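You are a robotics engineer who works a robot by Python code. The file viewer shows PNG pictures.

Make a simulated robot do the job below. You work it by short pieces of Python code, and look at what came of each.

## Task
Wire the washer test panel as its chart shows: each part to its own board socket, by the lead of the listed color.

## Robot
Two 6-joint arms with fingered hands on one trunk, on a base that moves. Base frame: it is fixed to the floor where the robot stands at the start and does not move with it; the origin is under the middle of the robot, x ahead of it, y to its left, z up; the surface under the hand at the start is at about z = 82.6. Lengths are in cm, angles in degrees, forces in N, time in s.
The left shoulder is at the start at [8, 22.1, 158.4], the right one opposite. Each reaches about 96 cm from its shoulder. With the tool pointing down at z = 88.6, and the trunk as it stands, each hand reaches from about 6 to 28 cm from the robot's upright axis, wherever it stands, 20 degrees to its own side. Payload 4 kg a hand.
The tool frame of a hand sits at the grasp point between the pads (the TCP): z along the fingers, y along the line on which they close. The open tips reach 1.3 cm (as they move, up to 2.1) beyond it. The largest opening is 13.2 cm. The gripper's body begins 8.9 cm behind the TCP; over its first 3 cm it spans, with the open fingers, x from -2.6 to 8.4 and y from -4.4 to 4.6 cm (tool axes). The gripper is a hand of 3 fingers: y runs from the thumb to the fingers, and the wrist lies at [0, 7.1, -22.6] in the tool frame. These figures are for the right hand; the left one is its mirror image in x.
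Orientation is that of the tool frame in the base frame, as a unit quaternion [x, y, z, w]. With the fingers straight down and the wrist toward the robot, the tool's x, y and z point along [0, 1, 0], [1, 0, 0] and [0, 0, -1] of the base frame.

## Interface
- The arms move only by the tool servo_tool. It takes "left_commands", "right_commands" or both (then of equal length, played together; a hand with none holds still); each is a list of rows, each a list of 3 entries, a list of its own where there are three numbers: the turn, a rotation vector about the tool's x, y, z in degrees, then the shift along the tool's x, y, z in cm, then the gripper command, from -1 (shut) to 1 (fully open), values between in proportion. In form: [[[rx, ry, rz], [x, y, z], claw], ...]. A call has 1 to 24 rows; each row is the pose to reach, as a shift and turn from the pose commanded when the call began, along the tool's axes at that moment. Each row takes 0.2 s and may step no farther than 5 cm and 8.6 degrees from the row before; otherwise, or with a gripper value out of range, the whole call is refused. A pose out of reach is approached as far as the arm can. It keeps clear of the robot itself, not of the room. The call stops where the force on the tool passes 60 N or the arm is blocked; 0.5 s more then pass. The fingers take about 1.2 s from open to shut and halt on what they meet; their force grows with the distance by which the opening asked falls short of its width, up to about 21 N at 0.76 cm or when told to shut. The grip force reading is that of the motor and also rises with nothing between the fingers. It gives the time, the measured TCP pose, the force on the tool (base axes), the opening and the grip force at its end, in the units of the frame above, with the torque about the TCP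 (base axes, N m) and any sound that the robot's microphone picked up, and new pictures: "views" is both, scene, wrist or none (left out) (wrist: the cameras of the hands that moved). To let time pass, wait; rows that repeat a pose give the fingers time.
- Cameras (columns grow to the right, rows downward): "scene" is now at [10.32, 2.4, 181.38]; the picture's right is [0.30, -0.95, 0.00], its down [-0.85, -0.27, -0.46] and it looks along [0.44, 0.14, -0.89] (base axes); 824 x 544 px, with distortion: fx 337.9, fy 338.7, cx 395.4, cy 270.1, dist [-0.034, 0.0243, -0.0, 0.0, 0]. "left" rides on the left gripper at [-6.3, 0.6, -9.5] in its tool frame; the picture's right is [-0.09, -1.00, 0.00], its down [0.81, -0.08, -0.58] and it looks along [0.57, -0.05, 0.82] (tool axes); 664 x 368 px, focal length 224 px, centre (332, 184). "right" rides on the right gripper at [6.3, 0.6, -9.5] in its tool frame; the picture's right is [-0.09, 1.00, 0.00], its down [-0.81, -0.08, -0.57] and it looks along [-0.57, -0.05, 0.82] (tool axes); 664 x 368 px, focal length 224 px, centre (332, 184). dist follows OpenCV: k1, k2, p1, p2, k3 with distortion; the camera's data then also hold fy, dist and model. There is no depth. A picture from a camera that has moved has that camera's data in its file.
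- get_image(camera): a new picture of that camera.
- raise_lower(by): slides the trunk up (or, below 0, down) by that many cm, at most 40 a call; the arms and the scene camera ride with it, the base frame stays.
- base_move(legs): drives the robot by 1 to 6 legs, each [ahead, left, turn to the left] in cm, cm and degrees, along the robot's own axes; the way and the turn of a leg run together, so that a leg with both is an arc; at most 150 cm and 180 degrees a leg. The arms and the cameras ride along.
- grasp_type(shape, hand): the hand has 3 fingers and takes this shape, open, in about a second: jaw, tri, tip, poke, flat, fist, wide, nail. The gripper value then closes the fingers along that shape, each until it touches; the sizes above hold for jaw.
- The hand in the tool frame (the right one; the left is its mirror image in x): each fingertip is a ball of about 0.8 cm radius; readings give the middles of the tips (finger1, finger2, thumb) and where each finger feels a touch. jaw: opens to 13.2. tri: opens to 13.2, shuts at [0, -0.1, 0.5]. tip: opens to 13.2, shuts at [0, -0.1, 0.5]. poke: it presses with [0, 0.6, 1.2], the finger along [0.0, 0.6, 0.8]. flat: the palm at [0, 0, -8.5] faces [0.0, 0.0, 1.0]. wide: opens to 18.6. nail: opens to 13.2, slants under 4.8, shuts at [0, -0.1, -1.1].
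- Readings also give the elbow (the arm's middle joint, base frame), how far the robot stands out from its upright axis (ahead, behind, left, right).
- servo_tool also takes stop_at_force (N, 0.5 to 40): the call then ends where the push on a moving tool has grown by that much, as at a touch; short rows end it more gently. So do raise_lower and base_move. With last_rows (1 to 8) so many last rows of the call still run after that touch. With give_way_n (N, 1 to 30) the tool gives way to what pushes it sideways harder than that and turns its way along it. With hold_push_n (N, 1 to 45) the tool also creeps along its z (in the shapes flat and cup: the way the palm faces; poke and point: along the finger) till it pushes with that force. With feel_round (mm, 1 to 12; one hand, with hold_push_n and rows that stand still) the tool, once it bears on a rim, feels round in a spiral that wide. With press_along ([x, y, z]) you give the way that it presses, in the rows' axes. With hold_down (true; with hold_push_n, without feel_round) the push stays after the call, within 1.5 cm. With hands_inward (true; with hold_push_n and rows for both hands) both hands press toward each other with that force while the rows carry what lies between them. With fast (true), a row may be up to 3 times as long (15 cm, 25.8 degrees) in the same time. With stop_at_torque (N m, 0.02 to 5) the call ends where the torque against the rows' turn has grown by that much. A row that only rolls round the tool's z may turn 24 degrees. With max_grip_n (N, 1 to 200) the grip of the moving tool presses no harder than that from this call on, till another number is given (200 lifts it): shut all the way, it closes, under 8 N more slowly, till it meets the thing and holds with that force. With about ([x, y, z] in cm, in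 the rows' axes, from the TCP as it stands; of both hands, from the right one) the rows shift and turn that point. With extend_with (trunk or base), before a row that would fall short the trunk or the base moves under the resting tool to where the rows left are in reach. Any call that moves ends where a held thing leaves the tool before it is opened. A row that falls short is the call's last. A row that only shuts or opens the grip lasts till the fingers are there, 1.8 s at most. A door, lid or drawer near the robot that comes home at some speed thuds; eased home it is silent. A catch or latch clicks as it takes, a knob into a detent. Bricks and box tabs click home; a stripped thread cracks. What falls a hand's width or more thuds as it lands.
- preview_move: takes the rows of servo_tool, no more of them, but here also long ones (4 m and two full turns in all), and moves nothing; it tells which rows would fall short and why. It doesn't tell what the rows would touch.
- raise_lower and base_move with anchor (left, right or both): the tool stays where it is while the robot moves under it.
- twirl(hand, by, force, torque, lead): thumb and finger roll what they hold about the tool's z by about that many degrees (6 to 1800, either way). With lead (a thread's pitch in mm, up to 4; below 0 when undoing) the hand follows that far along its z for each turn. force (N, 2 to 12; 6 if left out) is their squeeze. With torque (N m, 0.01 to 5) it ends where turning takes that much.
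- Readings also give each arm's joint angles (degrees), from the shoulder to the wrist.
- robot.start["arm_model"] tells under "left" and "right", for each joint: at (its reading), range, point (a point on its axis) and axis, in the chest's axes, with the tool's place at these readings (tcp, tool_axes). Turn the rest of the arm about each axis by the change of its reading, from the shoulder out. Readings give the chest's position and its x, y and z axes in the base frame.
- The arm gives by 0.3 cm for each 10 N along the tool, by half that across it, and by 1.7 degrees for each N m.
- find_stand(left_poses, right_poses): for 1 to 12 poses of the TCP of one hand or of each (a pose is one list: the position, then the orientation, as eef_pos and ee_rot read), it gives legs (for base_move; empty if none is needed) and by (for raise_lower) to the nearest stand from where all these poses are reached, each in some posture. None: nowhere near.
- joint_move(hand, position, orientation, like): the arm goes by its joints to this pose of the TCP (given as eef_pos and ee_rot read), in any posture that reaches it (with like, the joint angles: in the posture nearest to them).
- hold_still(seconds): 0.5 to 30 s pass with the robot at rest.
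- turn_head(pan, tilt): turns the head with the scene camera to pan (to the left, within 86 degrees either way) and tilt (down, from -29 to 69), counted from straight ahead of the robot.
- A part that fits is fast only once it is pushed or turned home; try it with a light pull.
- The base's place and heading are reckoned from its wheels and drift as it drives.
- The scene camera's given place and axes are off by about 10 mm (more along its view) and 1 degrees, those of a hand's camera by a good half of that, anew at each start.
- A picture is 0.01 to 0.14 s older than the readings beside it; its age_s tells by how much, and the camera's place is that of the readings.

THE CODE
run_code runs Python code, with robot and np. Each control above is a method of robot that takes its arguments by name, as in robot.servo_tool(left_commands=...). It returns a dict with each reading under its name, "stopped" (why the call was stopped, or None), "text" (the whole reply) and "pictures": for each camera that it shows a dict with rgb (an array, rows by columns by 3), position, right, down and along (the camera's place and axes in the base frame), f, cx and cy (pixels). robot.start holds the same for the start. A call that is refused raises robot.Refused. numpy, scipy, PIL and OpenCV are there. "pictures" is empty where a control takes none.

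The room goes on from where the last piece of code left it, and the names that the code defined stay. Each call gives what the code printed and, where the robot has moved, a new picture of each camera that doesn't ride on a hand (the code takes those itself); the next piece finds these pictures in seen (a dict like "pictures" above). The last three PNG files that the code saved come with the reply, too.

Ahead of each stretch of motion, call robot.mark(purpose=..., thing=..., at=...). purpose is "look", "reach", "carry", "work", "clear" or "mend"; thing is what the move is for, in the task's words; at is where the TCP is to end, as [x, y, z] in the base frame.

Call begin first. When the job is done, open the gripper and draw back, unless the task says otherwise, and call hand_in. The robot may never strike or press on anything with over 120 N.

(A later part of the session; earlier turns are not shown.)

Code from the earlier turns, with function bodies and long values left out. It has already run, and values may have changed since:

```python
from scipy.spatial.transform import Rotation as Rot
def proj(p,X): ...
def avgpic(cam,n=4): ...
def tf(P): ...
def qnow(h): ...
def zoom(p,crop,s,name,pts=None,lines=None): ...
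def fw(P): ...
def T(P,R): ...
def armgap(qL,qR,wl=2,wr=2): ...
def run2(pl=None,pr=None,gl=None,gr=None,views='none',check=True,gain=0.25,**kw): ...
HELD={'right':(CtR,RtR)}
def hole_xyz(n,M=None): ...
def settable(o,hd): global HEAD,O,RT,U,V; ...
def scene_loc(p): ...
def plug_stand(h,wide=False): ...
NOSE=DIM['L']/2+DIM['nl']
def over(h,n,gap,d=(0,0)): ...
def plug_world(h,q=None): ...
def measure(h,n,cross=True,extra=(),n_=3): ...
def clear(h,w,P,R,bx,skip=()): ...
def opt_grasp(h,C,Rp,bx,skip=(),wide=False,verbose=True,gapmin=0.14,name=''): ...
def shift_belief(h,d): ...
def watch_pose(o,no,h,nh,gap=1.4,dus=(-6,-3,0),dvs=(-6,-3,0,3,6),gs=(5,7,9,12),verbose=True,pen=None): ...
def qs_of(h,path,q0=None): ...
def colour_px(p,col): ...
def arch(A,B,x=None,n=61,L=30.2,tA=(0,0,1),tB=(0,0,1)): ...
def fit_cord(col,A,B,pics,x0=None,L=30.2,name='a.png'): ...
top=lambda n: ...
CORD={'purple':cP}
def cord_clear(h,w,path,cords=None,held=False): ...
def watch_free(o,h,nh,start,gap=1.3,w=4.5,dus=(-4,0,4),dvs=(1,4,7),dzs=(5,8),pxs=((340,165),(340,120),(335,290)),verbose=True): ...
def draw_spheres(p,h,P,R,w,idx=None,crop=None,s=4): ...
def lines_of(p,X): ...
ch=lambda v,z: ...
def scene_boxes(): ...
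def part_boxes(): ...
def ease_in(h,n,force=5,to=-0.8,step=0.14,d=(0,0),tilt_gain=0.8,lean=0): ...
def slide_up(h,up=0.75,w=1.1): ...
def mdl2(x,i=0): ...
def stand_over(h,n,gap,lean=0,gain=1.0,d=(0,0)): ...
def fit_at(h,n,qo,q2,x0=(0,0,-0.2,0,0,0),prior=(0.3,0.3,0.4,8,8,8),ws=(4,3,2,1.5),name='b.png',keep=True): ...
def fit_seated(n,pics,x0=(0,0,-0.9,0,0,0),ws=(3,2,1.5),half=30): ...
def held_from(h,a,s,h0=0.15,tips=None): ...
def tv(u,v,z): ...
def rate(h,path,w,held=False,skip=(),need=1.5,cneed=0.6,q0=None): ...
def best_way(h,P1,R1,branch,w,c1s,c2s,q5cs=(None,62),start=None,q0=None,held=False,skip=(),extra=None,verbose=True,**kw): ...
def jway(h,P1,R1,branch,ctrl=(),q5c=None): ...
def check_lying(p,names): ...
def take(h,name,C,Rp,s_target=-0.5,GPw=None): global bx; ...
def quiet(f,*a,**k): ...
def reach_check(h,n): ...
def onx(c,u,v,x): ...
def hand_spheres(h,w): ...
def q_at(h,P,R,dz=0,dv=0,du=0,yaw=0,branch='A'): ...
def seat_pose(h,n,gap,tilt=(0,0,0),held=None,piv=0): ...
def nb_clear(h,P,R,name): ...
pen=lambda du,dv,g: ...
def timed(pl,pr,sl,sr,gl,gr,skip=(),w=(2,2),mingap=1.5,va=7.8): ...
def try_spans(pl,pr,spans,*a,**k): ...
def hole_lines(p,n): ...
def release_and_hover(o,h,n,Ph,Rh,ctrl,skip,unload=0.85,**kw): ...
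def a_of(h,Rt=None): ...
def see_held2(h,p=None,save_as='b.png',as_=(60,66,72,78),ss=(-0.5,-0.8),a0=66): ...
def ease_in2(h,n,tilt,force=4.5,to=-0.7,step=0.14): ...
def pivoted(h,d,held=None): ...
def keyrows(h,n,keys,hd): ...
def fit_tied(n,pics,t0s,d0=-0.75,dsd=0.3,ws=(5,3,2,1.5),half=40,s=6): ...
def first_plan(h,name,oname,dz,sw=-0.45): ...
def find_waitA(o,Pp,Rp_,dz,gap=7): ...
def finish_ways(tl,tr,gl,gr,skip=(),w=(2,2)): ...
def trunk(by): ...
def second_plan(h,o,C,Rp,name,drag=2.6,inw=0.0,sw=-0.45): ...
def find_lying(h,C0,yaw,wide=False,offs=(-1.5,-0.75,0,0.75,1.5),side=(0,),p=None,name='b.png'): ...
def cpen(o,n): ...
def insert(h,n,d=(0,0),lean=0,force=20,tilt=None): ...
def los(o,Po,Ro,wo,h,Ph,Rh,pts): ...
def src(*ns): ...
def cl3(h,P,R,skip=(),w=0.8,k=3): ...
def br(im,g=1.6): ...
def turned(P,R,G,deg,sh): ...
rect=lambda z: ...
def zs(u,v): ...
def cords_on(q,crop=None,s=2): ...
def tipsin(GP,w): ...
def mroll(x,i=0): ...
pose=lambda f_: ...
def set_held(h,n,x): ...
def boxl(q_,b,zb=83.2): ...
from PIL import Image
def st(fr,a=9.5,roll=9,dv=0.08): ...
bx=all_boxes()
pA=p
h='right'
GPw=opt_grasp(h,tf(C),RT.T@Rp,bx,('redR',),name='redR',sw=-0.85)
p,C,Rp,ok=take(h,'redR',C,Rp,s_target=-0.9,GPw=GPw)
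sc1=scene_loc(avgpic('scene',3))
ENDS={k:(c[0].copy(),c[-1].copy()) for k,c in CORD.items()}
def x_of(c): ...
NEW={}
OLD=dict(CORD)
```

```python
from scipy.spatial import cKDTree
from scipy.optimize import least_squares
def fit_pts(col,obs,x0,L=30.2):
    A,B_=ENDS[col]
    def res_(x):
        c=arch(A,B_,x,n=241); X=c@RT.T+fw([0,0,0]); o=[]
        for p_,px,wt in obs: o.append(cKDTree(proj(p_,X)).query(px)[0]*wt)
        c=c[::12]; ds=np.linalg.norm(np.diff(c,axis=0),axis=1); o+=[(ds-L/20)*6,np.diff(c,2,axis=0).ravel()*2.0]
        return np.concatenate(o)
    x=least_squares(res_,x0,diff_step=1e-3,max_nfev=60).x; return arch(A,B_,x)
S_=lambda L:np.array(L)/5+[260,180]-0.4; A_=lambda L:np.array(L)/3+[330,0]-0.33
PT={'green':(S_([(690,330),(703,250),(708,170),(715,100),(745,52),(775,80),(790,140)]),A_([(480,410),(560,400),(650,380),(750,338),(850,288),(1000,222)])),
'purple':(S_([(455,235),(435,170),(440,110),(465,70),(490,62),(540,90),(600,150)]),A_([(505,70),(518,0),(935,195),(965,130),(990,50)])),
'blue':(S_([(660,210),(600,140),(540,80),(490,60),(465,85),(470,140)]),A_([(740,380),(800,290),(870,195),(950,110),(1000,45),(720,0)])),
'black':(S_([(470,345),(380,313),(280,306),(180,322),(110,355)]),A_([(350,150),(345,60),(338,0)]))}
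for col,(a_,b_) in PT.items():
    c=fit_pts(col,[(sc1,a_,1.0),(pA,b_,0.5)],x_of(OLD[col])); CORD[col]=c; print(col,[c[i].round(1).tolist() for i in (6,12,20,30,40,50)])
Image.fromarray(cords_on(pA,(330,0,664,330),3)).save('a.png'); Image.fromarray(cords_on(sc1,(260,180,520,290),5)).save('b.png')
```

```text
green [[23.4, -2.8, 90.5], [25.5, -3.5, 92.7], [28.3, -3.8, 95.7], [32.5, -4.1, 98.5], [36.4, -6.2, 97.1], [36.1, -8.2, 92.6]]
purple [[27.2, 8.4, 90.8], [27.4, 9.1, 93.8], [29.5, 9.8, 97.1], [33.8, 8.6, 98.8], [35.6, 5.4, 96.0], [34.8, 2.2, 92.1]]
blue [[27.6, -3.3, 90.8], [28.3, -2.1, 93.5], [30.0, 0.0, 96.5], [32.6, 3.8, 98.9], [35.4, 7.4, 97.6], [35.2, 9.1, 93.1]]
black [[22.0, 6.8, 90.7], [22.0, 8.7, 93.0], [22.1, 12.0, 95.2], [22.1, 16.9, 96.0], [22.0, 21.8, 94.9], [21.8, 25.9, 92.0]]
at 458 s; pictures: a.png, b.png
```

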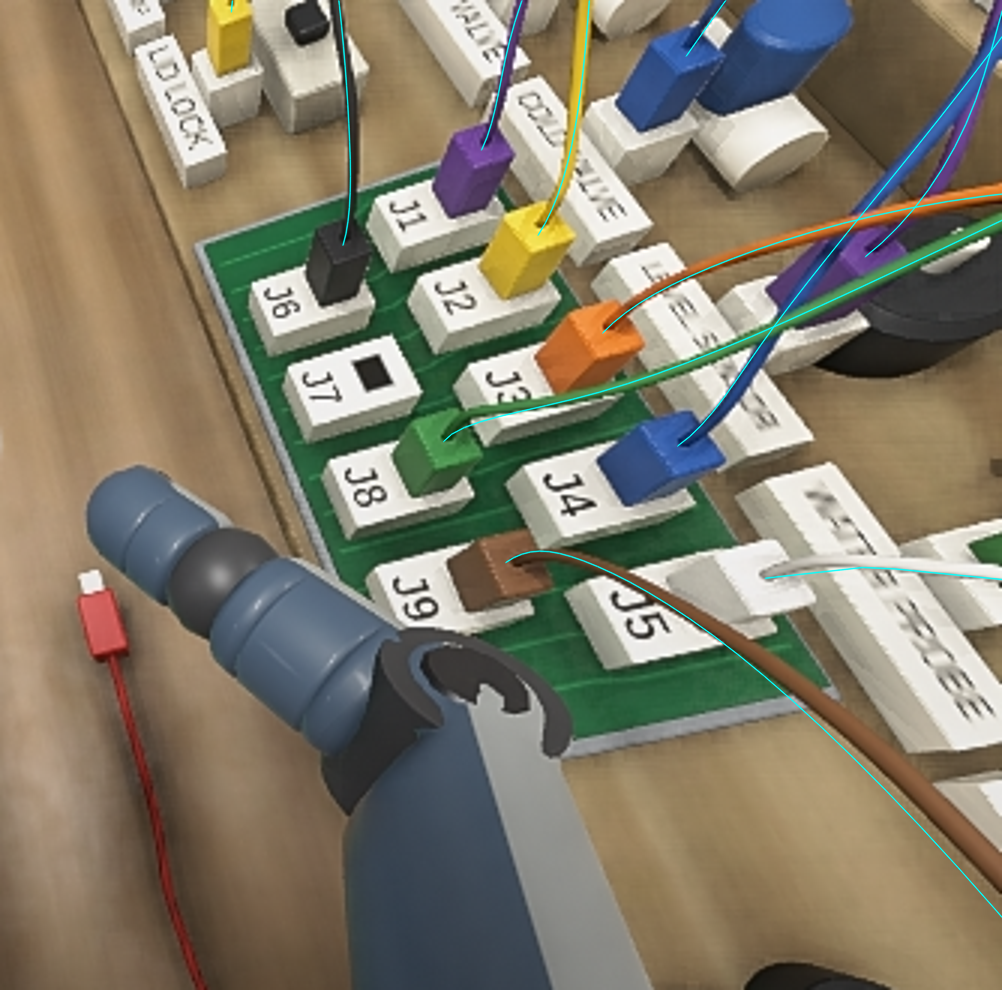

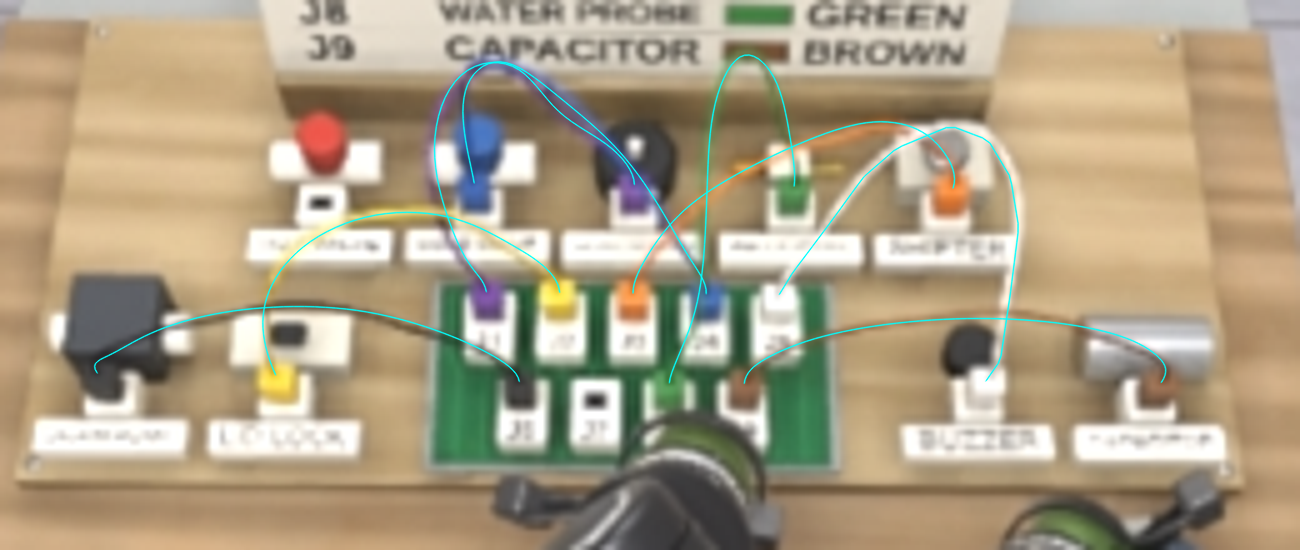

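```python
HELD['left']=held_from('left',64,-0.95,0.2); HELD['right']=held_from('right',64,-0.88,0.2)
robot.mark(purpose='carry',thing='red lead to the J7 and hot valve sockets',at=[float(x) for x in over('right','J7',1.6)[0]])
r=trunk(11.5)
print(r['left_fingertips'],r.get('left_touch'),r['right_fingertips'],r.get('right_touch'))
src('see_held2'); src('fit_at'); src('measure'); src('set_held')
```

```text
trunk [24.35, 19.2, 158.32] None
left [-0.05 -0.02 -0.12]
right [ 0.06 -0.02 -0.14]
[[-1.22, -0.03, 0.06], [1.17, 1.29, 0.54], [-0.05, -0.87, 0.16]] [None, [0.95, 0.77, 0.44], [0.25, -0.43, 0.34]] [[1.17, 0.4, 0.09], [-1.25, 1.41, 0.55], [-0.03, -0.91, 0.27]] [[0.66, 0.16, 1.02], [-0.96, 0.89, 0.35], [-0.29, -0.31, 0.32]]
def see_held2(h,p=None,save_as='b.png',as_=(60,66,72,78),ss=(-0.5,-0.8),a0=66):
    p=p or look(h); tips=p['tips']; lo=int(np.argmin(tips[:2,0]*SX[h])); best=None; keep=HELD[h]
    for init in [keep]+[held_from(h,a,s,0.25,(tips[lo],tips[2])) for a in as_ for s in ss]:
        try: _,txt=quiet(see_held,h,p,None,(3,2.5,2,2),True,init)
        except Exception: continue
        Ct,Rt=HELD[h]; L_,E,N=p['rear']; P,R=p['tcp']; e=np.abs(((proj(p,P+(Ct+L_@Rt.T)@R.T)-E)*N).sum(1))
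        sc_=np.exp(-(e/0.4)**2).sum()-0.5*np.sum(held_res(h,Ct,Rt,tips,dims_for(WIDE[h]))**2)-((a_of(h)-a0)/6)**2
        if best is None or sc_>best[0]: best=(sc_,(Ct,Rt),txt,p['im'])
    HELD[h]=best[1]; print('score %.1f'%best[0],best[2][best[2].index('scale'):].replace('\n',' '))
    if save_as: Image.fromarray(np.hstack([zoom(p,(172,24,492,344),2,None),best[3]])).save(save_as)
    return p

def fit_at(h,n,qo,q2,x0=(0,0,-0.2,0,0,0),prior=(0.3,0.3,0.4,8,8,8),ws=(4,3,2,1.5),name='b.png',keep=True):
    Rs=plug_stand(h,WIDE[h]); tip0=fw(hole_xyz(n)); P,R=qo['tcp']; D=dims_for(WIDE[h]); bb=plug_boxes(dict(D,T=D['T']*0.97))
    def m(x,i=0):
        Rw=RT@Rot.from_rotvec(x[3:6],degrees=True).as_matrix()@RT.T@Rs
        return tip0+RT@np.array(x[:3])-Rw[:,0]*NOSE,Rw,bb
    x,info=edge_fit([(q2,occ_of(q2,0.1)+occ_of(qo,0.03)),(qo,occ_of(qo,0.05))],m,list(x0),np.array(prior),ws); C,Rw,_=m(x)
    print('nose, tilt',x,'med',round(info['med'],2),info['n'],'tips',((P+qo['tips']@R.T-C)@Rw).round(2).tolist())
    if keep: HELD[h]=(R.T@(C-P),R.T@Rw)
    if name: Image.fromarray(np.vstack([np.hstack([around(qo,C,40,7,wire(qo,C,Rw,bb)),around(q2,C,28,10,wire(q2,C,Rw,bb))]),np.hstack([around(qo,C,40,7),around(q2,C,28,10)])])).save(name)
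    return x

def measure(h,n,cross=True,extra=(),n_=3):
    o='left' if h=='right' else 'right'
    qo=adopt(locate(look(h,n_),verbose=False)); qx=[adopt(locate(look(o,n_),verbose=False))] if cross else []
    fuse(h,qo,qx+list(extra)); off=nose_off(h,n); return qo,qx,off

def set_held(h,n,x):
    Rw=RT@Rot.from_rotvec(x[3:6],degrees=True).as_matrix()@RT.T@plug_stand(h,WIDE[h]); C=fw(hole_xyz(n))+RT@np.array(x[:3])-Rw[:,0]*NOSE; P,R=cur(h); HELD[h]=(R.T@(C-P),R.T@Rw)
at 459 s; pictures: scene
```

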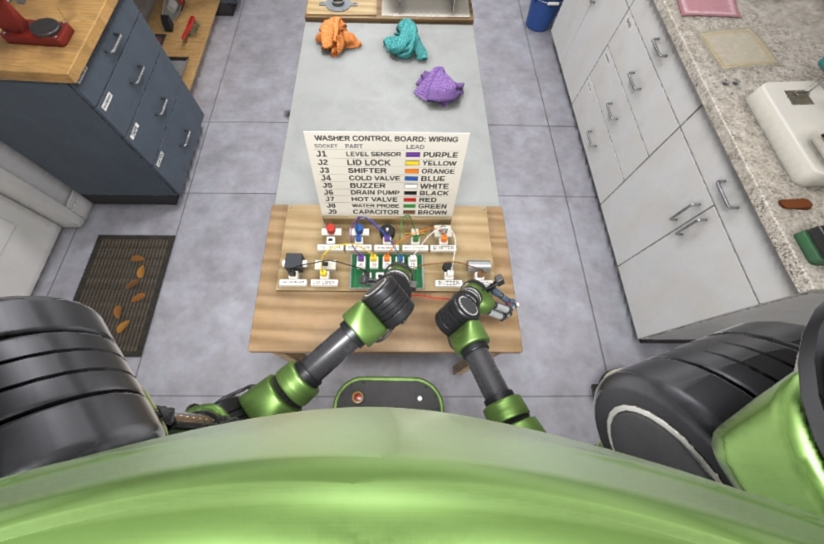

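```python
pl_=see_held2('left',save_as='a.png',ss=(-0.8,-1.0)); pr_=see_held2('right',save_as='b.png',ss=(-0.8,-1.0),a0=63)
for h_,n in (('right','J7'),('left','hot')):
    for g,t in ((1.6,(0,0,0)),(1.6,(-6,-1,0)),(-0.2,(-6,-1,0)),(-0.9,(0,0,0)),(-0.9,(0,-3,0))):
        P,R=seat_pose(h_,n,g,t); print(h_,g,t,q_at(h_,P,R).round(0),cl3(h_,P,R,(n,)),[(k,cord_clear(h_,0.8,[(P,R)],cords=[k])[0][::2]) for k in CORD if cord_clear(h_,0.8,[(P,R)],cords=[k])[0][0]<1.5])
```

```text
score 11.8 scale 0.963 sd [0.05 0.05 0.09 1.91 0.9  1.84] n 18 med px 0.14 a 64.1    tips in plug frame [[-0.3, -1.01, 1.65], [-0.91, 1.28, 0.21], [-0.78, -1.23, 0.3]] nose tip in tool [-0.58  0.19  3.04] 
score 3.2 scale 0.964 sd [ 0.13  0.05  0.21  2.46 12.08  2.33] n 5 med px 0.17 a 62.6    tips in plug frame [[-0.42, 0.7, 1.85], [-1.05, -1.34, 0.26], [-0.93, 1.29, 0.24]] nose tip in tool [0.6  0.37 3.22] 
right 1.6 (0, 0, 0) [-16.   4.   0.  72.  47. -43. 151.] [('plJ8', 1.62), ('plJ3', 3.33), ('plJ6', 3.48)] [('blue', (1.2, 50)), ('green', (1.0, 23))]
right 1.6 (-6, -1, 0) [-20.   4.   0.  75.  36. -42. 159.] [('plJ8', 1.95), ('plJ6', 3.24), ('plJ3', 3.46)] [('green', (1.4, 22))]
right -0.2 (-6, -1, 0) [-20.   5.   0.  70.  38. -39. 156.] [('plJ8', 0.53), ('J8', 2.1), ('J3', 2.17)] [('green', (0.6, 23))]
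right -0.9 (0, 0, 0) [-16.   6.   0.  66.  52. -39. 145.] [('plJ8', -0.46), ('J8', 1.19), ('J3', 1.42)] [('blue', (0.7, 51)), ('white', (0.7, 57)), ('green', (-0.2, 25)), ('orange', (0.8, 54))]
right -0.9 (0, -3, 0) [-17.   4.   0.  68.  53. -37. 142.] [('plJ8', -0.46), ('J8', 1.24), ('J3', 1.55)] [('blue', (1.2, 51)), ('white', (1.2, 57)), ('green', (-0.0, 25)), ('orange', (1.3, 49))]
left 1.6 (0, 0, 0) [ 12.  28.   0.  39.  55. -58. 123.] [('Phot2', 1.65), ('Phot', 1.67), ('chart3', 2.13)] []
left 1.6 (-6, -1, 0) [ 15.  32.   0.  29.  64. -59. 114.] [('Phot2', 1.58), ('Phot', 1.68), ('chart3', 2.25)] []
Traceback (most recent call last):
  File "code330", line 4, in <module>
    P,R=seat_pose(h_,n,g,t); print(h_,g,t,q_at(h_,P,R).round(0),cl3(h_,P,R,(n,)),[(k,cord_clear(h_,0.8,[(P,R)],cords=[k])[0][::2]) for k in CORD if cord_clear(h_,0.8,[(P,R)],cords=[k])[0][0]<1.5])
                                          ^^^^^^^^^^^^^^^^^^
AttributeError: 'NoneType' object has no attribute 'round'
at 459 s; pictures: a.png, b.png
```

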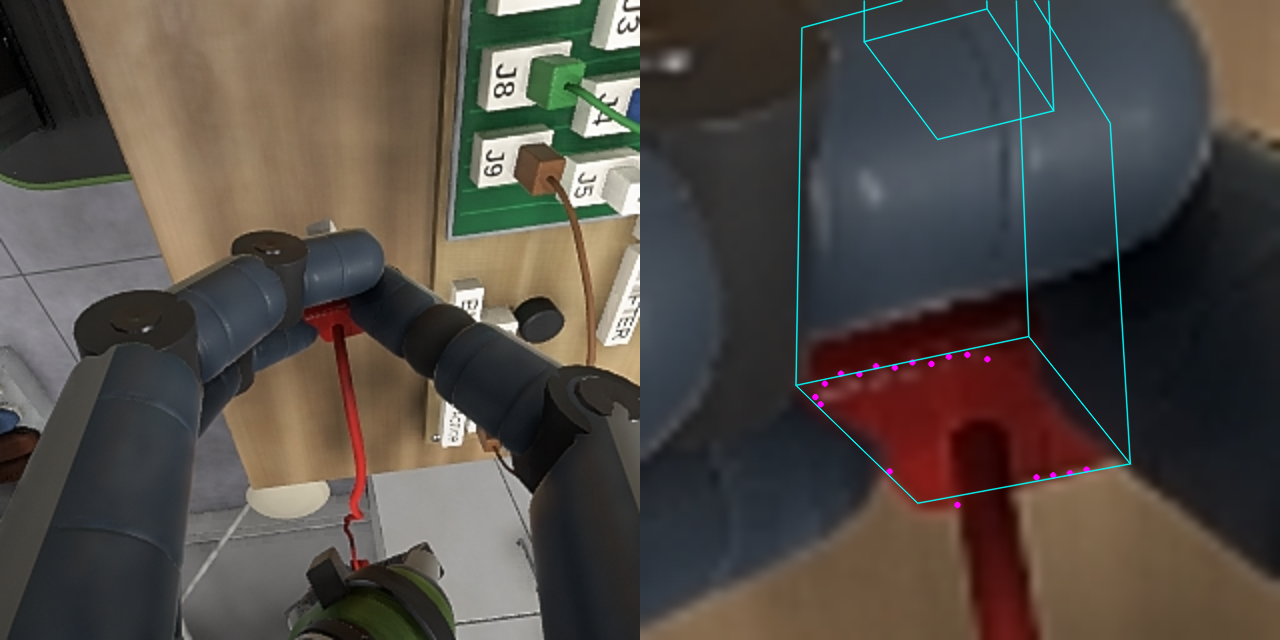

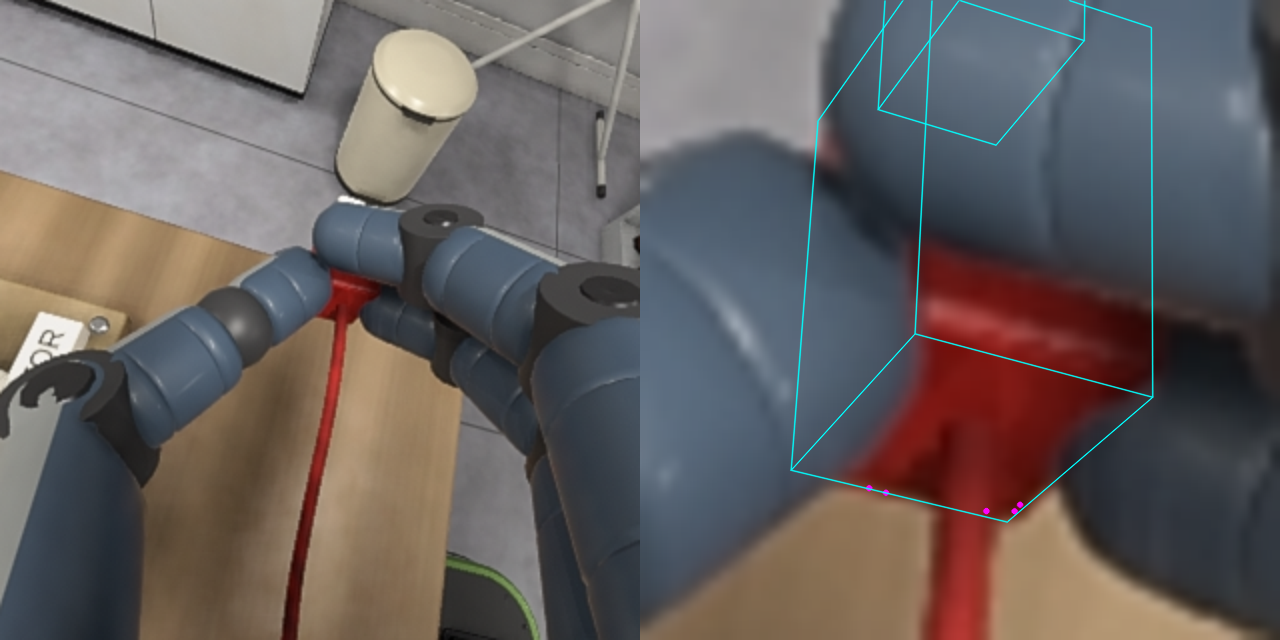

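```python
HELD['right']=held_from('right',63,-0.92,0.22)
f0=lambda q:None if q is None else q.round(0).tolist()
for dz_ in (0,-2,-4,-6):
    print('dz',dz_)
    for h_,n,g,t in (('right','J7',1.6,(-6,-1,0)),('right','J7',-0.2,(-6,-1,0)),('left','hot',1.6,(0,0,0)),('left','hot',-1.7,(0,0,0)),('left','hot',-1.7,(0,-3,0)),('left','hot',-1.7,(4,-3,0))):
        P,R=seat_pose(h_,n,g,t); print('  ',h_,g,t,f0(q_at(h_,P,R,dz=dz_)))
for g,t in ((1.6,(0,0,0)),(-0.25,(0,0,0)),(-0.9,(0,0,0)),(-0.9,(0,-3,0)),(-0.9,(0,-5,0))):
    P,R=seat_pose('left','hot',g,t); print(g,t,[(a,b) for a,b in clear('left',0.8,*T(P,R),bx,skip=('hot',))[:5]],[(k,cord_clear('left',0.8,[(P,R)],cords=[k])[0][::2]) for k in CORD if cord_clear('left',0.8,[(P,R)],cords=[k])[0][0]<2.5])
print(robot.start['arm_model']['left'].keys() if isinstance(robot.start['arm_model']['left'],dict) else '')
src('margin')
```

```text
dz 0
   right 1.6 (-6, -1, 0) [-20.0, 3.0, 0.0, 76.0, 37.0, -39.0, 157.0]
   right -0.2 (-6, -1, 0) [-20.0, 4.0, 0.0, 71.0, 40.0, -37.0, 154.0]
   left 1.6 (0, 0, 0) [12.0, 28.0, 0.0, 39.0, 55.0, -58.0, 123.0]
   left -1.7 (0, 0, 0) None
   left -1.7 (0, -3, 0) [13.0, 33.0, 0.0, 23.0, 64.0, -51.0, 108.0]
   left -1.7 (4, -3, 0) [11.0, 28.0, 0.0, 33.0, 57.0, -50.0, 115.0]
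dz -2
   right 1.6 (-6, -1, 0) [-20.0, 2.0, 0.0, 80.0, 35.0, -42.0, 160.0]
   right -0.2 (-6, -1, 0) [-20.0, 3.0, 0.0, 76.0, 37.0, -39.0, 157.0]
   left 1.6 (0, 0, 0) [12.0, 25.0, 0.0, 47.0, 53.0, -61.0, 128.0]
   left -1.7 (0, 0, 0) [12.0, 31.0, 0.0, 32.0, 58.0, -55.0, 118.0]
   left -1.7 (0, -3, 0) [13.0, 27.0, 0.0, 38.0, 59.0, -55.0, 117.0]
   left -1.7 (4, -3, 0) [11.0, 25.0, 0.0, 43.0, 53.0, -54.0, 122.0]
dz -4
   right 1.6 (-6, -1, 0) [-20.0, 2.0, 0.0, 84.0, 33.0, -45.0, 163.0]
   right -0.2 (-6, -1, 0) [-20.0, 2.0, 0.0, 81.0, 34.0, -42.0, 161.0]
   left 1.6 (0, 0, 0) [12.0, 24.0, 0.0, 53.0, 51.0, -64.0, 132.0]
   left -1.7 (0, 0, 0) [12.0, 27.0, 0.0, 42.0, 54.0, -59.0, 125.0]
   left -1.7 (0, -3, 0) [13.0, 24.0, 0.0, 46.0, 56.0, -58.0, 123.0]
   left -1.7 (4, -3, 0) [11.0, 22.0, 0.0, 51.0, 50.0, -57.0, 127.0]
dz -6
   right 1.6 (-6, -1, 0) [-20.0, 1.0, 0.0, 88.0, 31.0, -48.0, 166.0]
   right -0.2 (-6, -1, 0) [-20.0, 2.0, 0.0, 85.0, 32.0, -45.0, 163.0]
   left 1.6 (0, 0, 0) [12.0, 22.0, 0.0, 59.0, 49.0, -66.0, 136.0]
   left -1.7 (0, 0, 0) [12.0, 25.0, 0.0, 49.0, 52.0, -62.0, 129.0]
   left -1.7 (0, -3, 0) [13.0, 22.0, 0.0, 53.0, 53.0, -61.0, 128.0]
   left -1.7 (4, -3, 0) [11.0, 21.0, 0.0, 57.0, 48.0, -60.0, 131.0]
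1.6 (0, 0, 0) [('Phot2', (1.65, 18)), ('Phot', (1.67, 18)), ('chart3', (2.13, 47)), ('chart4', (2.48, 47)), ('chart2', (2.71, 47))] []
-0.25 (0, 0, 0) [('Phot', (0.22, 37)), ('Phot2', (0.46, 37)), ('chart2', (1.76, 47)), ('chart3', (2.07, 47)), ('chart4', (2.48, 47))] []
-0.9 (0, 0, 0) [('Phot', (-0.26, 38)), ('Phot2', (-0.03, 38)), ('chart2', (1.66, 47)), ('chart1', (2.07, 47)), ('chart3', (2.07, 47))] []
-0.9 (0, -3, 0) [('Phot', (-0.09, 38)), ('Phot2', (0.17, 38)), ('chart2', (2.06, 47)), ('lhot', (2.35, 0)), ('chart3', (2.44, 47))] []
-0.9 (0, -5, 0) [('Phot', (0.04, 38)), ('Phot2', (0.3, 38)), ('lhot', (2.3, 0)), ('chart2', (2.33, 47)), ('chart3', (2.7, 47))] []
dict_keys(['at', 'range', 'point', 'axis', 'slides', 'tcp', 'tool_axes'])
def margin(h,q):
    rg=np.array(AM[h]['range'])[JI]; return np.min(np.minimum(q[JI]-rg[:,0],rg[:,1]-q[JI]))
at 459 s; pictures: none, as the robot has not moved
```

```python
Ph,Rh=seat_pose('right','J7',1.6,(-6,-1,0))
Pl,Rl=watch_pose('left','hot','right','J7',gap=1.2,dus=(-22,-20,-18,-16),dvs=(-9,-7,-5,-3,0),gs=(2,4,6,9,12),pen=lambda du,dv,g:3*max(0,2.0-cord_clear('left',0.8,[over('left','hot',g,(du,dv))],held=True)[0][0])-0.1*np.linalg.norm([du,dv,g]))
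print(tf(Pl),tf(Ph),q_at('left',Pl,Rl).round(0),cord_clear('left',0.8,[(Pl,Rl)],held=True),cl3('left',Pl,Rl))
```

```text
(np.float64(6.6), -22, -9, 2, np.float64(0.95), [500.0, 157.0], np.float64(20.3), np.float64(7.3), np.float64(13.0), 32)
(np.float64(6.7), -20, -9, 4, np.float64(1.05), [462.0, 142.0], np.float64(20.9), np.float64(7.2), np.float64(11.8), 28)
(np.float64(6.9), -22, -9, 4, np.float64(1.17), [491.0, 135.0], np.float64(21.3), np.float64(8.2), np.float64(13.2), 29)
(np.float64(7.0), -18, -9, 6, np.float64(1.24), [429.0, 129.0], np.float64(21.8), np.float64(7.2), np.float64(11.3), 25)
(np.float64(7.1), -22, -7, 2, np.float64(0.77), [495.0, 170.0], np.float64(22.1), np.float64(9.0), np.float64(14.3), 35)
(np.float64(7.1), -20, -9, 6, np.float64(1.29), [455.0, 123.0], np.float64(22.0), np.float64(8.0), np.float64(12.4), 26)
[12.88  9.74 90.52] [22.68  1.66 90.25] [  3. -13.   0.  92.  49. -58. 140.] [(3.1, 'black', 47)] [('plJ6', 6.74), ('J6', 6.83), ('table', 6.97)]
at 459 s; pictures: none, as the robot has not moved
```

```python
Pl,Rl=over('left','hot',2.5,(-21.5,-7.5))
pl=best_way('left',Pl,Rl,'A',0.8,[(0,4,0),(4,6,2),(8,6,4),(0,8,-2),(-3,4,0),(6,0,4)],[(0,0,4),(4,-2,8),(0,4,6),(-3,0,4),(8,0,12)],q5cs=(35,45,55,70,90),held=True,cneed=2.0,need=2.0)
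prr=best_way('right',Ph,Rh,'A',0.8,[(4,8,4),(8,10,8),(0,10,2),(12,12,10),(4,16,4)],[(-6,-4,6),(-4,-2,10),(-8,-8,8),(-10,-3,5),(-2,-6,14)],q5cs=(35,45,55,70),held=True,cneed=1.5,need=2.0)
print([tf(x[0]).round(0).tolist() for x in pl[::6]]); print([tf(x[0]).round(0).tolist() for x in prr[::6]])
print([c[:2] for c in cord_clear('right',0.8,prr[::4],held=True)]); print([c[0] for c in cord_clear('left',0.8,pl[::4],held=True)])
```

```text
left 12.0 ((0, 8, -2), (-3, 0, 4), 90) {'cost': 10.5, 'L': 18.0, 'body': 7.4, 'margin': 11.0, 'scene': 0.0, 'cord': 0.0}
left 12.2 ((0, 8, -2), (0, 0, 4), 90) {'cost': 10.7, 'L': 18.0, 'body': 8.3, 'margin': 11.0, 'scene': 0.0, 'cord': 0.0}
right 22.1 ((0, 10, 2), (-6, -4, 6), 70) {'cost': 19.1, 'L': 38.0, 'body': 30.7, 'margin': 14.0, 'scene': 0.0, 'cord': 0.0}
right 22.1 ((0, 10, 2), (-10, -3, 5), 55) {'cost': 18.9, 'L': 39.0, 'body': 30.5, 'margin': 15.0, 'scene': 0.0, 'cord': 0.0}
[[11.0, -3.0, 100.0], [11.0, -1.0, 99.0], [11.0, 1.0, 98.0], [11.0, 3.0, 98.0], [11.0, 5.0, 97.0], [11.0, 7.0, 96.0], [11.0, 8.0, 95.0], [11.0, 10.0, 94.0], [12.0, 10.0, 93.0], [13.0, 11.0, 92.0], [13.0, 11.0, 91.0]]
[[11.0, -32.0, 95.0], [11.0, -29.0, 96.0], [11.0, -25.0, 96.0], [12.0, -21.0, 96.0], [13.0, -17.0, 96.0], [14.0, -13.0, 96.0], [16.0, -9.0, 95.0], [17.0, -6.0, 94.0], [19.0, -2.0, 93.0], [21.0, -0.0, 92.0], [23.0, 2.0, 90.0]]
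[(7.6, 'brown'), (8.1, 'brown'), (8.8, 'brown'), (9.0, ''), (8.8, 'brown'), (8.0, 'brown'), (7.4, 'brown'), (6.6, 'brown'), (5.7, 'brown'), (4.8, 'brown'), (4.2, 'brown'), (3.8, 'brown'), (2.9, 'green'), (1.6, 'brown'), (1.6, 'green'), (1.4, 'green')]
[9.0, 9.0, 9.0, 9.0, 9.0, 9.0, 9.0, 9.0, 9.0, 8.7, 7.9, 7.0, 6.0, 4.9, 3.7, 2.6]
at 459 s; pictures: none, as the robot has not moved
```

```python
plan=try_spans(pl,prr,[((2,17),(0,22)),((2,15),(0,22)),((1,14),(0,22)),((0,14),(0,23))],-1,-1,w=(0.8,0.8))
```

```text
rows 22 arm gap 5.8 margins 11 15 body 8 31
 clear L ('plJ6', (7.37, 44)) R ('plJ8', (1.94, 19)) TCP span max 28.7 end q [  6. -13.   0.  92.  49. -61. 139.] [-20.   3.   0.  76.  37. -39. 157.]
 fast False max turn 8.1 min|q6| 5.6 1.3 spans [29, 28, 27, 27, 27, 26, 26, 26, 27, 28, 27, 26, 24, 22, 20, 18, 16, 14, 14, 13, 13, 13]
at 459 s; pictures: scene
```

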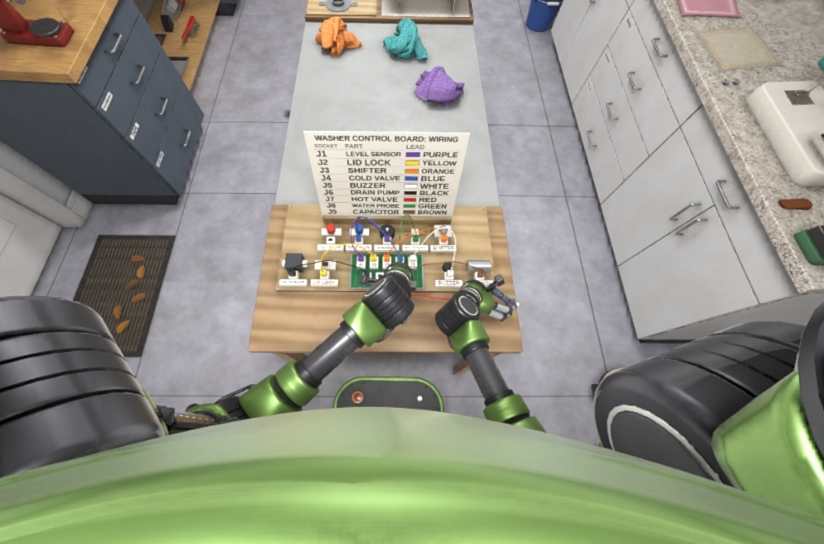

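```python
for sl in ((3,20),(4,21),(4,22),(5,22)):
    try: plan=timed(pl,prr,sl,(0,22),-1,-1,w=(0.8,0.8)); globals()['plan_%d_%d'%sl]=plan
    except RuntimeError as e: print(sl,str(e)[:150])
```

```text
rows 22 arm gap 5.8 margins 11 15 body 7 31
 clear L ('plJ6', (7.37, 44)) R ('plJ8', (1.94, 19)) TCP span max 28.7 end q [  6. -13.   0.  92.  49. -61. 139.] [-20.   3.   0.  76.  37. -39. 157.]
 fast False max turn 8.1 min|q6| 5.2 1.3 spans [29, 28, 27, 26, 25, 25, 24, 24, 23, 23, 24, 24, 23, 21, 19, 17, 16, 14, 14, 13, 13, 13]
rows 22 arm gap 5.8 margins 11 15 body 7 31
 clear L ('plJ6', (7.37, 44)) R ('plJ8', (1.94, 19)) TCP span max 28.7 end q [  6. -13.   0.  92.  49. -61. 139.] [-20.   3.   0.  76.  37. -39. 157.]
 fast False max turn 8.1 min|q6| 5.2 1.3 spans [29, 28, 27, 25, 25, 24, 23, 23, 22, 21, 21, 22, 22, 21, 19, 17, 16, 14, 14, 13, 13, 13]
rows 22 arm gap 5.8 margins 11 15 body 7 31
 clear L ('plJ6', (7.37, 44)) R ('plJ8', (1.94, 19)) TCP span max 28.7 end q [  6. -13.   0.  92.  49. -61. 139.] [-20.   3.   0.  76.  37. -39. 157.]
 fast False max turn 8.1 min|q6| 5.0 1.3 spans [29, 28, 27, 25, 25, 24, 23, 23, 22, 21, 20, 20, 21, 20, 19, 17, 15, 14, 14, 14, 13, 13]
rows 22 arm gap 5.8 margins 11 15 body 7 31
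 clear L ('plJ6', (7.37, 44)) R ('plJ8', (1.94, 19)) TCP span max 28.7 end q [  6. -13.   0.  92.  49. -61. 139.] [-20.   3.   0.  76.  37. -39. 157.]
 fast False max turn 8.1 min|q6| 5.2 1.3 spans [29, 28, 27, 25, 24, 23, 22, 22, 21, 20, 20, 19, 20, 20, 19, 17, 15, 14, 14, 14, 13, 13]
at 459 s; pictures: scene
```

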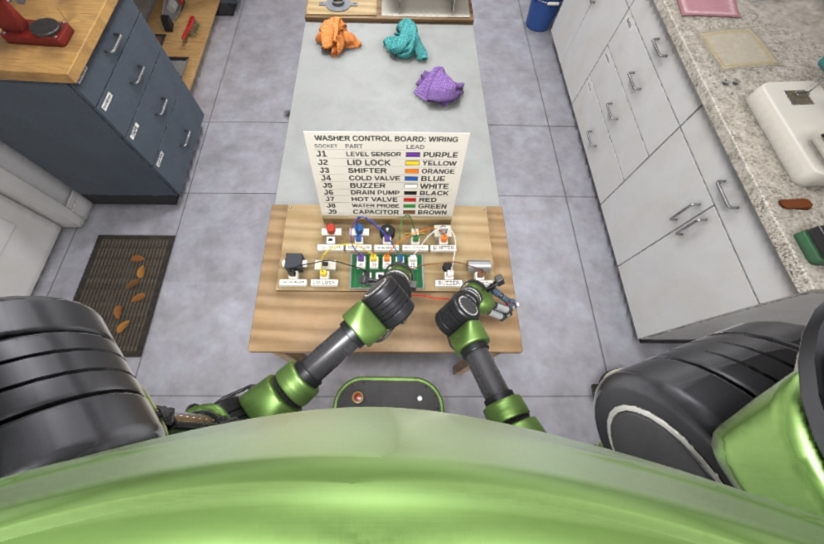

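```python
r=run2(**plan_3_20)
print(r['stopped'],r.get('heard'),qnow('left').round(0),qnow('right').round(0),r['left_contact_force'],r['right_contact_force'],r['right_fingertips'],r.get('right_touch'),r['left_fingertips'],r.get('left_touch'))
h='right'; n='J7'
see_held2(h,save_as=None,ss=(-0.8,-1.0),a0=64)
qo,qx,off=measure(h,n)
Image.fromarray(np.vstack([zoom(qo,(0,0,664,368),1.5,None),zoom(qx[0],(0,0,664,368),1.5,None)])).save('a.png')
C,Rw=plug_world(h); x0=np.r_[tf(C+Rw[:,0]*NOSE)-hole_xyz(n),Rot.from_matrix(RT.T@Rw@plug_stand(h).T@RT).as_rotvec(degrees=True)]; print(x0)
x=fit_at(h,n,qo,qx[0],x0,keep=False)
```

```text
None None [  6. -13.   0.  92.  49. -61. 139.] [-20.   3.   0.  76.  36. -40. 158.] [0.9, 0.8, -0.3] [0.7, 0.1, -0.5] [[1.19, 0.04, 0.12], [-1.25, 1.41, 0.55], [-0.03, -0.8, 0.19]] [None, [-0.88, 1.0, 0.46], [-0.16, -0.3, 0.21]] [[-1.25, -0.1, 0.06], [1.22, 1.23, 0.46], [0.01, -1.06, 0.27]] [None, [0.87, 0.68, 0.44], [0.21, -0.48, 0.32]]
score 17.8 scale 0.966 sd [0.05 0.05 0.08 1.32 0.89 1.54] n 23 med px 0.11 a 67.4    tips in plug frame [[-0.56, 1.09, 1.6], [-1.13, -1.28, 0.15], [-1.01, 1.27, 0.2]] nose tip in tool [0.51 0.28 3.3 ] 
right fused: change [-0.05  0.03  0.13  0.62 -3.57 -3.53] k [0.969, 1.051] a 64.3 cross pts [110] tips [[-0.48, 1.04, 1.49], [-1.0, -1.37, 0.1], [-1.03, 1.18, 0.12]]
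nose against J7 [0.31 0.06 1.47] tilt [-4.31 -1.95 -1.69]
[ 0.31  0.06  1.47 -4.31 -1.95 -1.69]
nose, tilt [ 0.32  0.01  1.46 -4.86 -1.86 -3.69] med 0.19 90 tips [[-0.49, 1.08, 1.43], [-1.01, -1.38, 0.14], [-1.05, 1.17, 0.06]]
at 466 s; pictures: scene, a.png, b.png
```

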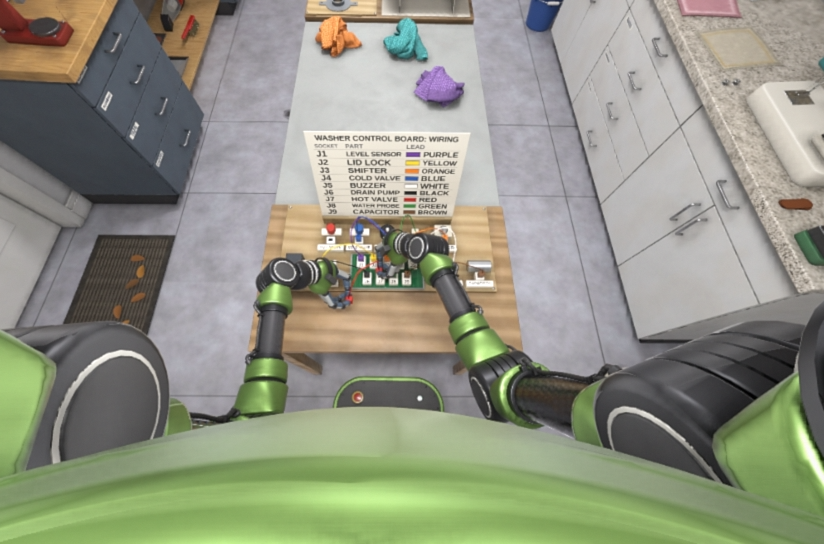

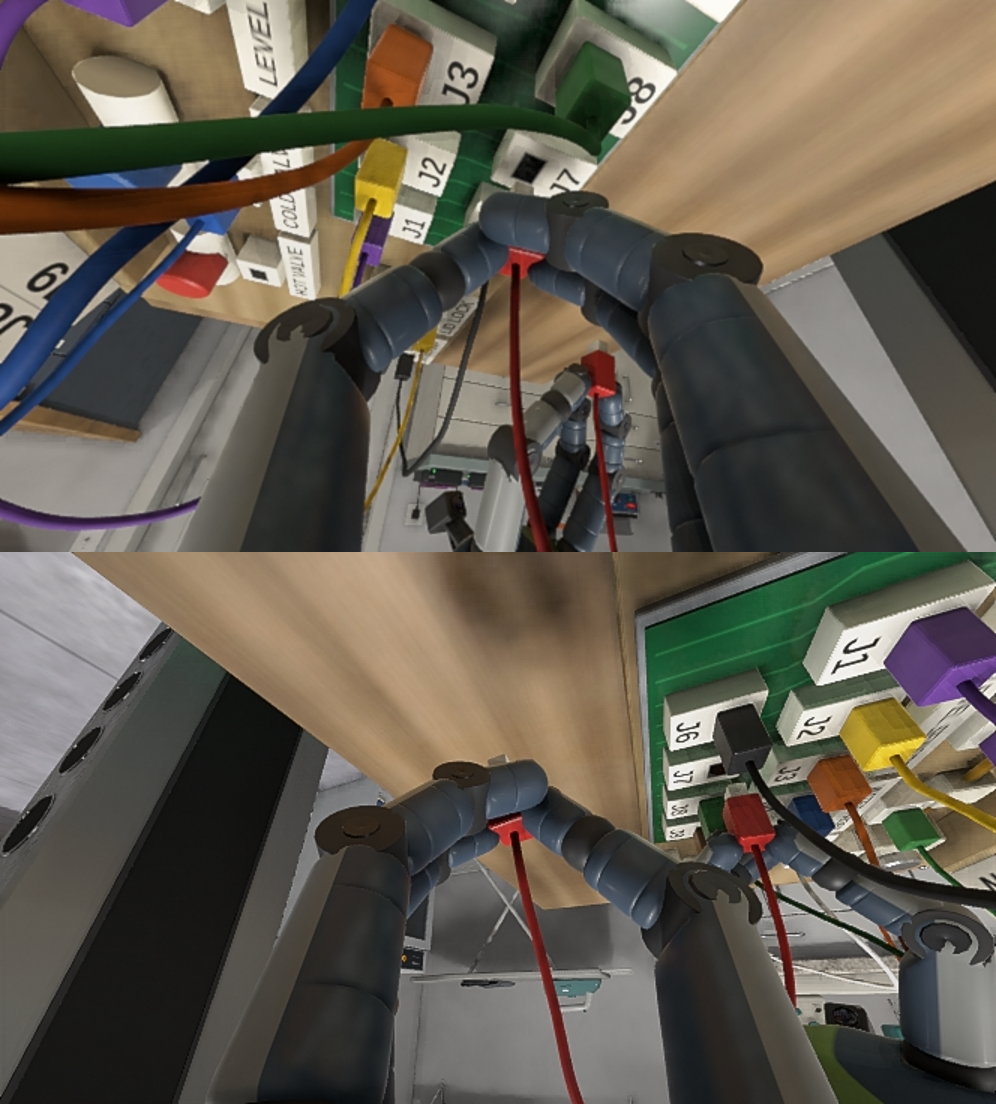

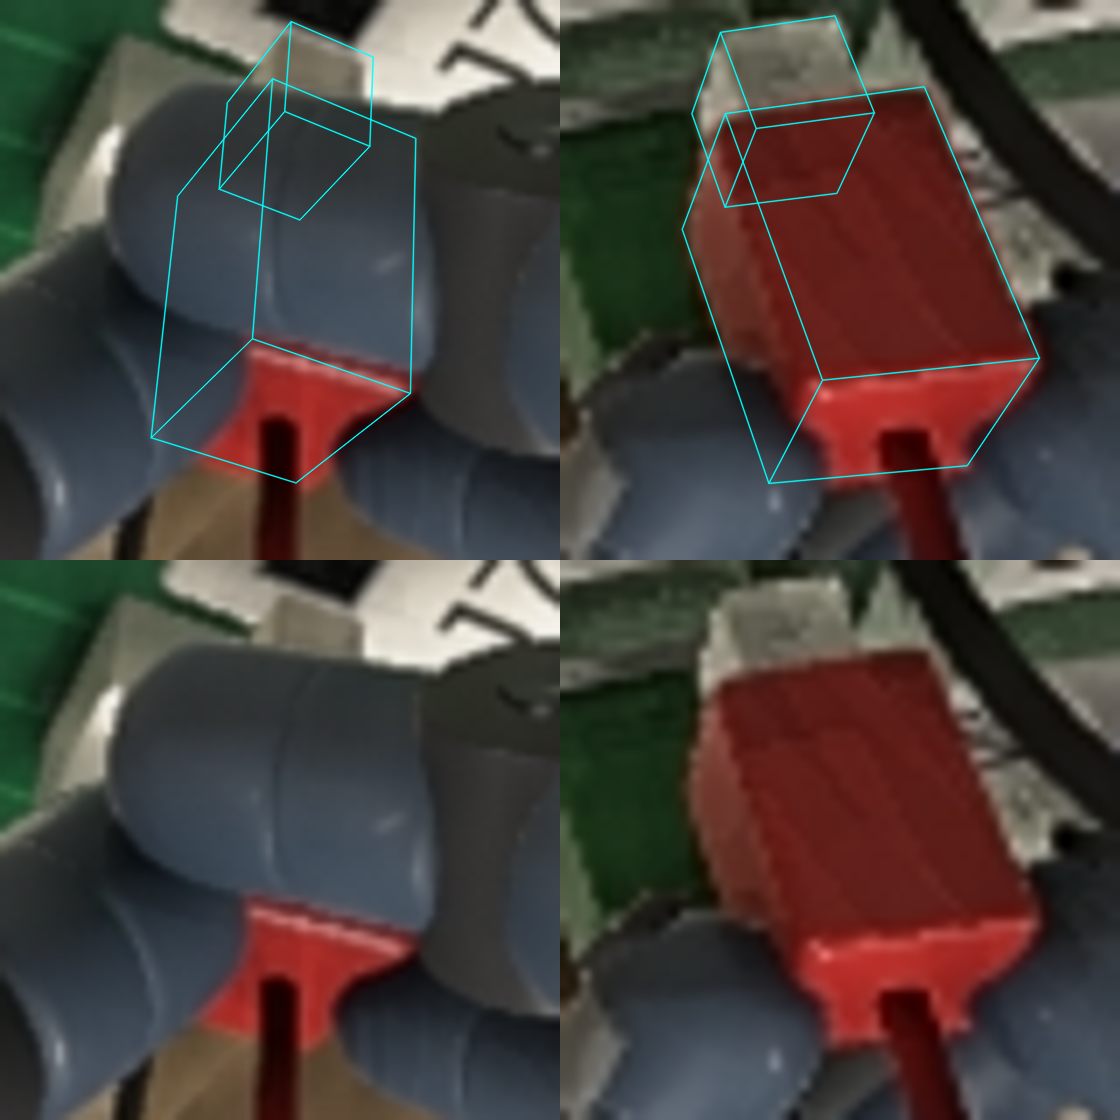

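```python
set_held(h,n,(x+x0)/2); hd=HELD[h]
for g,t,d in ((-0.25,-6,0),(-0.25,-4,0),(-0.58,-6,4),(-0.75,-3,16),(-0.92,-3,16),(-0.92,-3,12),(-0.92,-4,8),(-0.92,-2,18),(-0.92,0,20)):
    P,R=seat_pose(h,n,g,(t,0,0),pivoted(h,d,hd)); print(g,t,d,nb_clear(h,P,R,'plJ8'),q_at(h,P,R).round(0),cl3(h,P,R,(n,'plJ8')),cord_clear(h,0.8,[(P,R)])[0], round(armgap(qnow('left'),q_at(h,P,R),1,1),1))
```

```text
-0.25 -6 0 0.64 [-21.   6.   0.  70.  38. -40. 154.] [('J3', 2.11), ('plJ2', 2.18), ('J8', 2.19)] (0.7, 'green', 25) 8.6
-0.25 -4 0 0.5 [-19.   6.   0.  70.  42. -40. 151.] [('J3', 2.07), ('J8', 2.1), ('plJ2', 2.23)] (0.5, 'green', 25) 8.7
-0.58 -6 4 0.56 [-23.   6.   0.  70.  31. -40. 160.] [('J3', 1.9), ('plJ2', 1.92), ('J8', 1.99)] (0.7, 'green', 25) 8.7
-0.75 -3 16 0.67 [-27.   8.   0.  70.  15. -42. 171.] [('plJ2', 1.72), ('J8', 1.95), ('J3', 1.96)] (0.2, 'yellow', 47) 8.6
-0.92 -3 16 0.57 [-27.   8.   0.  70.  15. -42. 171.] [('plJ2', 1.59), ('J8', 1.8), ('J3', 1.81)] (0.1, 'yellow', 47) 8.6
-0.92 -3 12 0.41 [-25.   7.   0.  70.  22. -41. 166.] [('plJ2', 1.65), ('J8', 1.72), ('J3', 1.73)] (0.4, 'yellow', 47) 8.8
-0.92 -4 8 0.32 [-23.   7.   0.  70.  27. -40. 162.] [('J3', 1.66), ('plJ2', 1.68), ('J8', 1.69)] (0.5, 'green', 25) 8.8
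-0.92 -2 18 0.56 [-27.   8.   0.  70.  13. -43. 172.] [('plJ2', 1.58), ('J8', 1.79), ('J3', 1.83)] (0.1, 'yellow', 47) 8.5
-0.92 0 20 0.47 [-27.   8.   0.  70.  14. -43. 172.] [('plJ2', 1.6), ('J8', 1.74), ('J3', 1.83)] (0.2, 'yellow', 47) 8.6
at 466 s; pictures: none, as the robot has not moved
```

```python
robot.mark(purpose='work',thing='red plug into J7 socket',at=[float(x) for x in over(h,n,-0.9)[0]])
r=ease_in2(h,n,(-5,-1,0),force=5)
qo,qx,off=measure(h,n)
C,Rw=plug_world(h); x0=np.r_[tf(C+Rw[:,0]*NOSE)-hole_xyz(n),Rot.from_matrix(RT.T@Rw@plug_stand(h).T@RT).as_rotvec(degrees=True)]; print(x0)
x=fit_at(h,n,qo,qx[0],x0,keep=False)
```

```text
rows 11 | stopped in row 11 (rig F [1.3, -1.5, 1.4] heard None touch [None, [-0.91, 0.94, 0.39], [-0.21, -0.18, 0.23]]
right fused: change [ 0.02  0.02  0.01 -0.96 -2.59 -0.51] k [0.972, 1.066] a 61.5 cross pts [101] tips [[-0.44, 1.02, 1.49], [-1.0, -1.34, 0.18], [-1.03, 1.27, 0.09]]
nose against J7 [-0.03 -0.09 -0.14] tilt [-7.7  -0.    0.87]
[-0.03 -0.09 -0.14 -7.7  -0.    0.87]
nose, tilt [-0.03 -0.17 -0.16 -8.96  0.51 -0.79] med 0.2 76 tips [[-0.44, 1.03, 1.43], [-1.01, -1.37, 0.21], [-1.06, 1.24, 0.04]]
at 468 s; pictures: scene, a.png, b.png
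```

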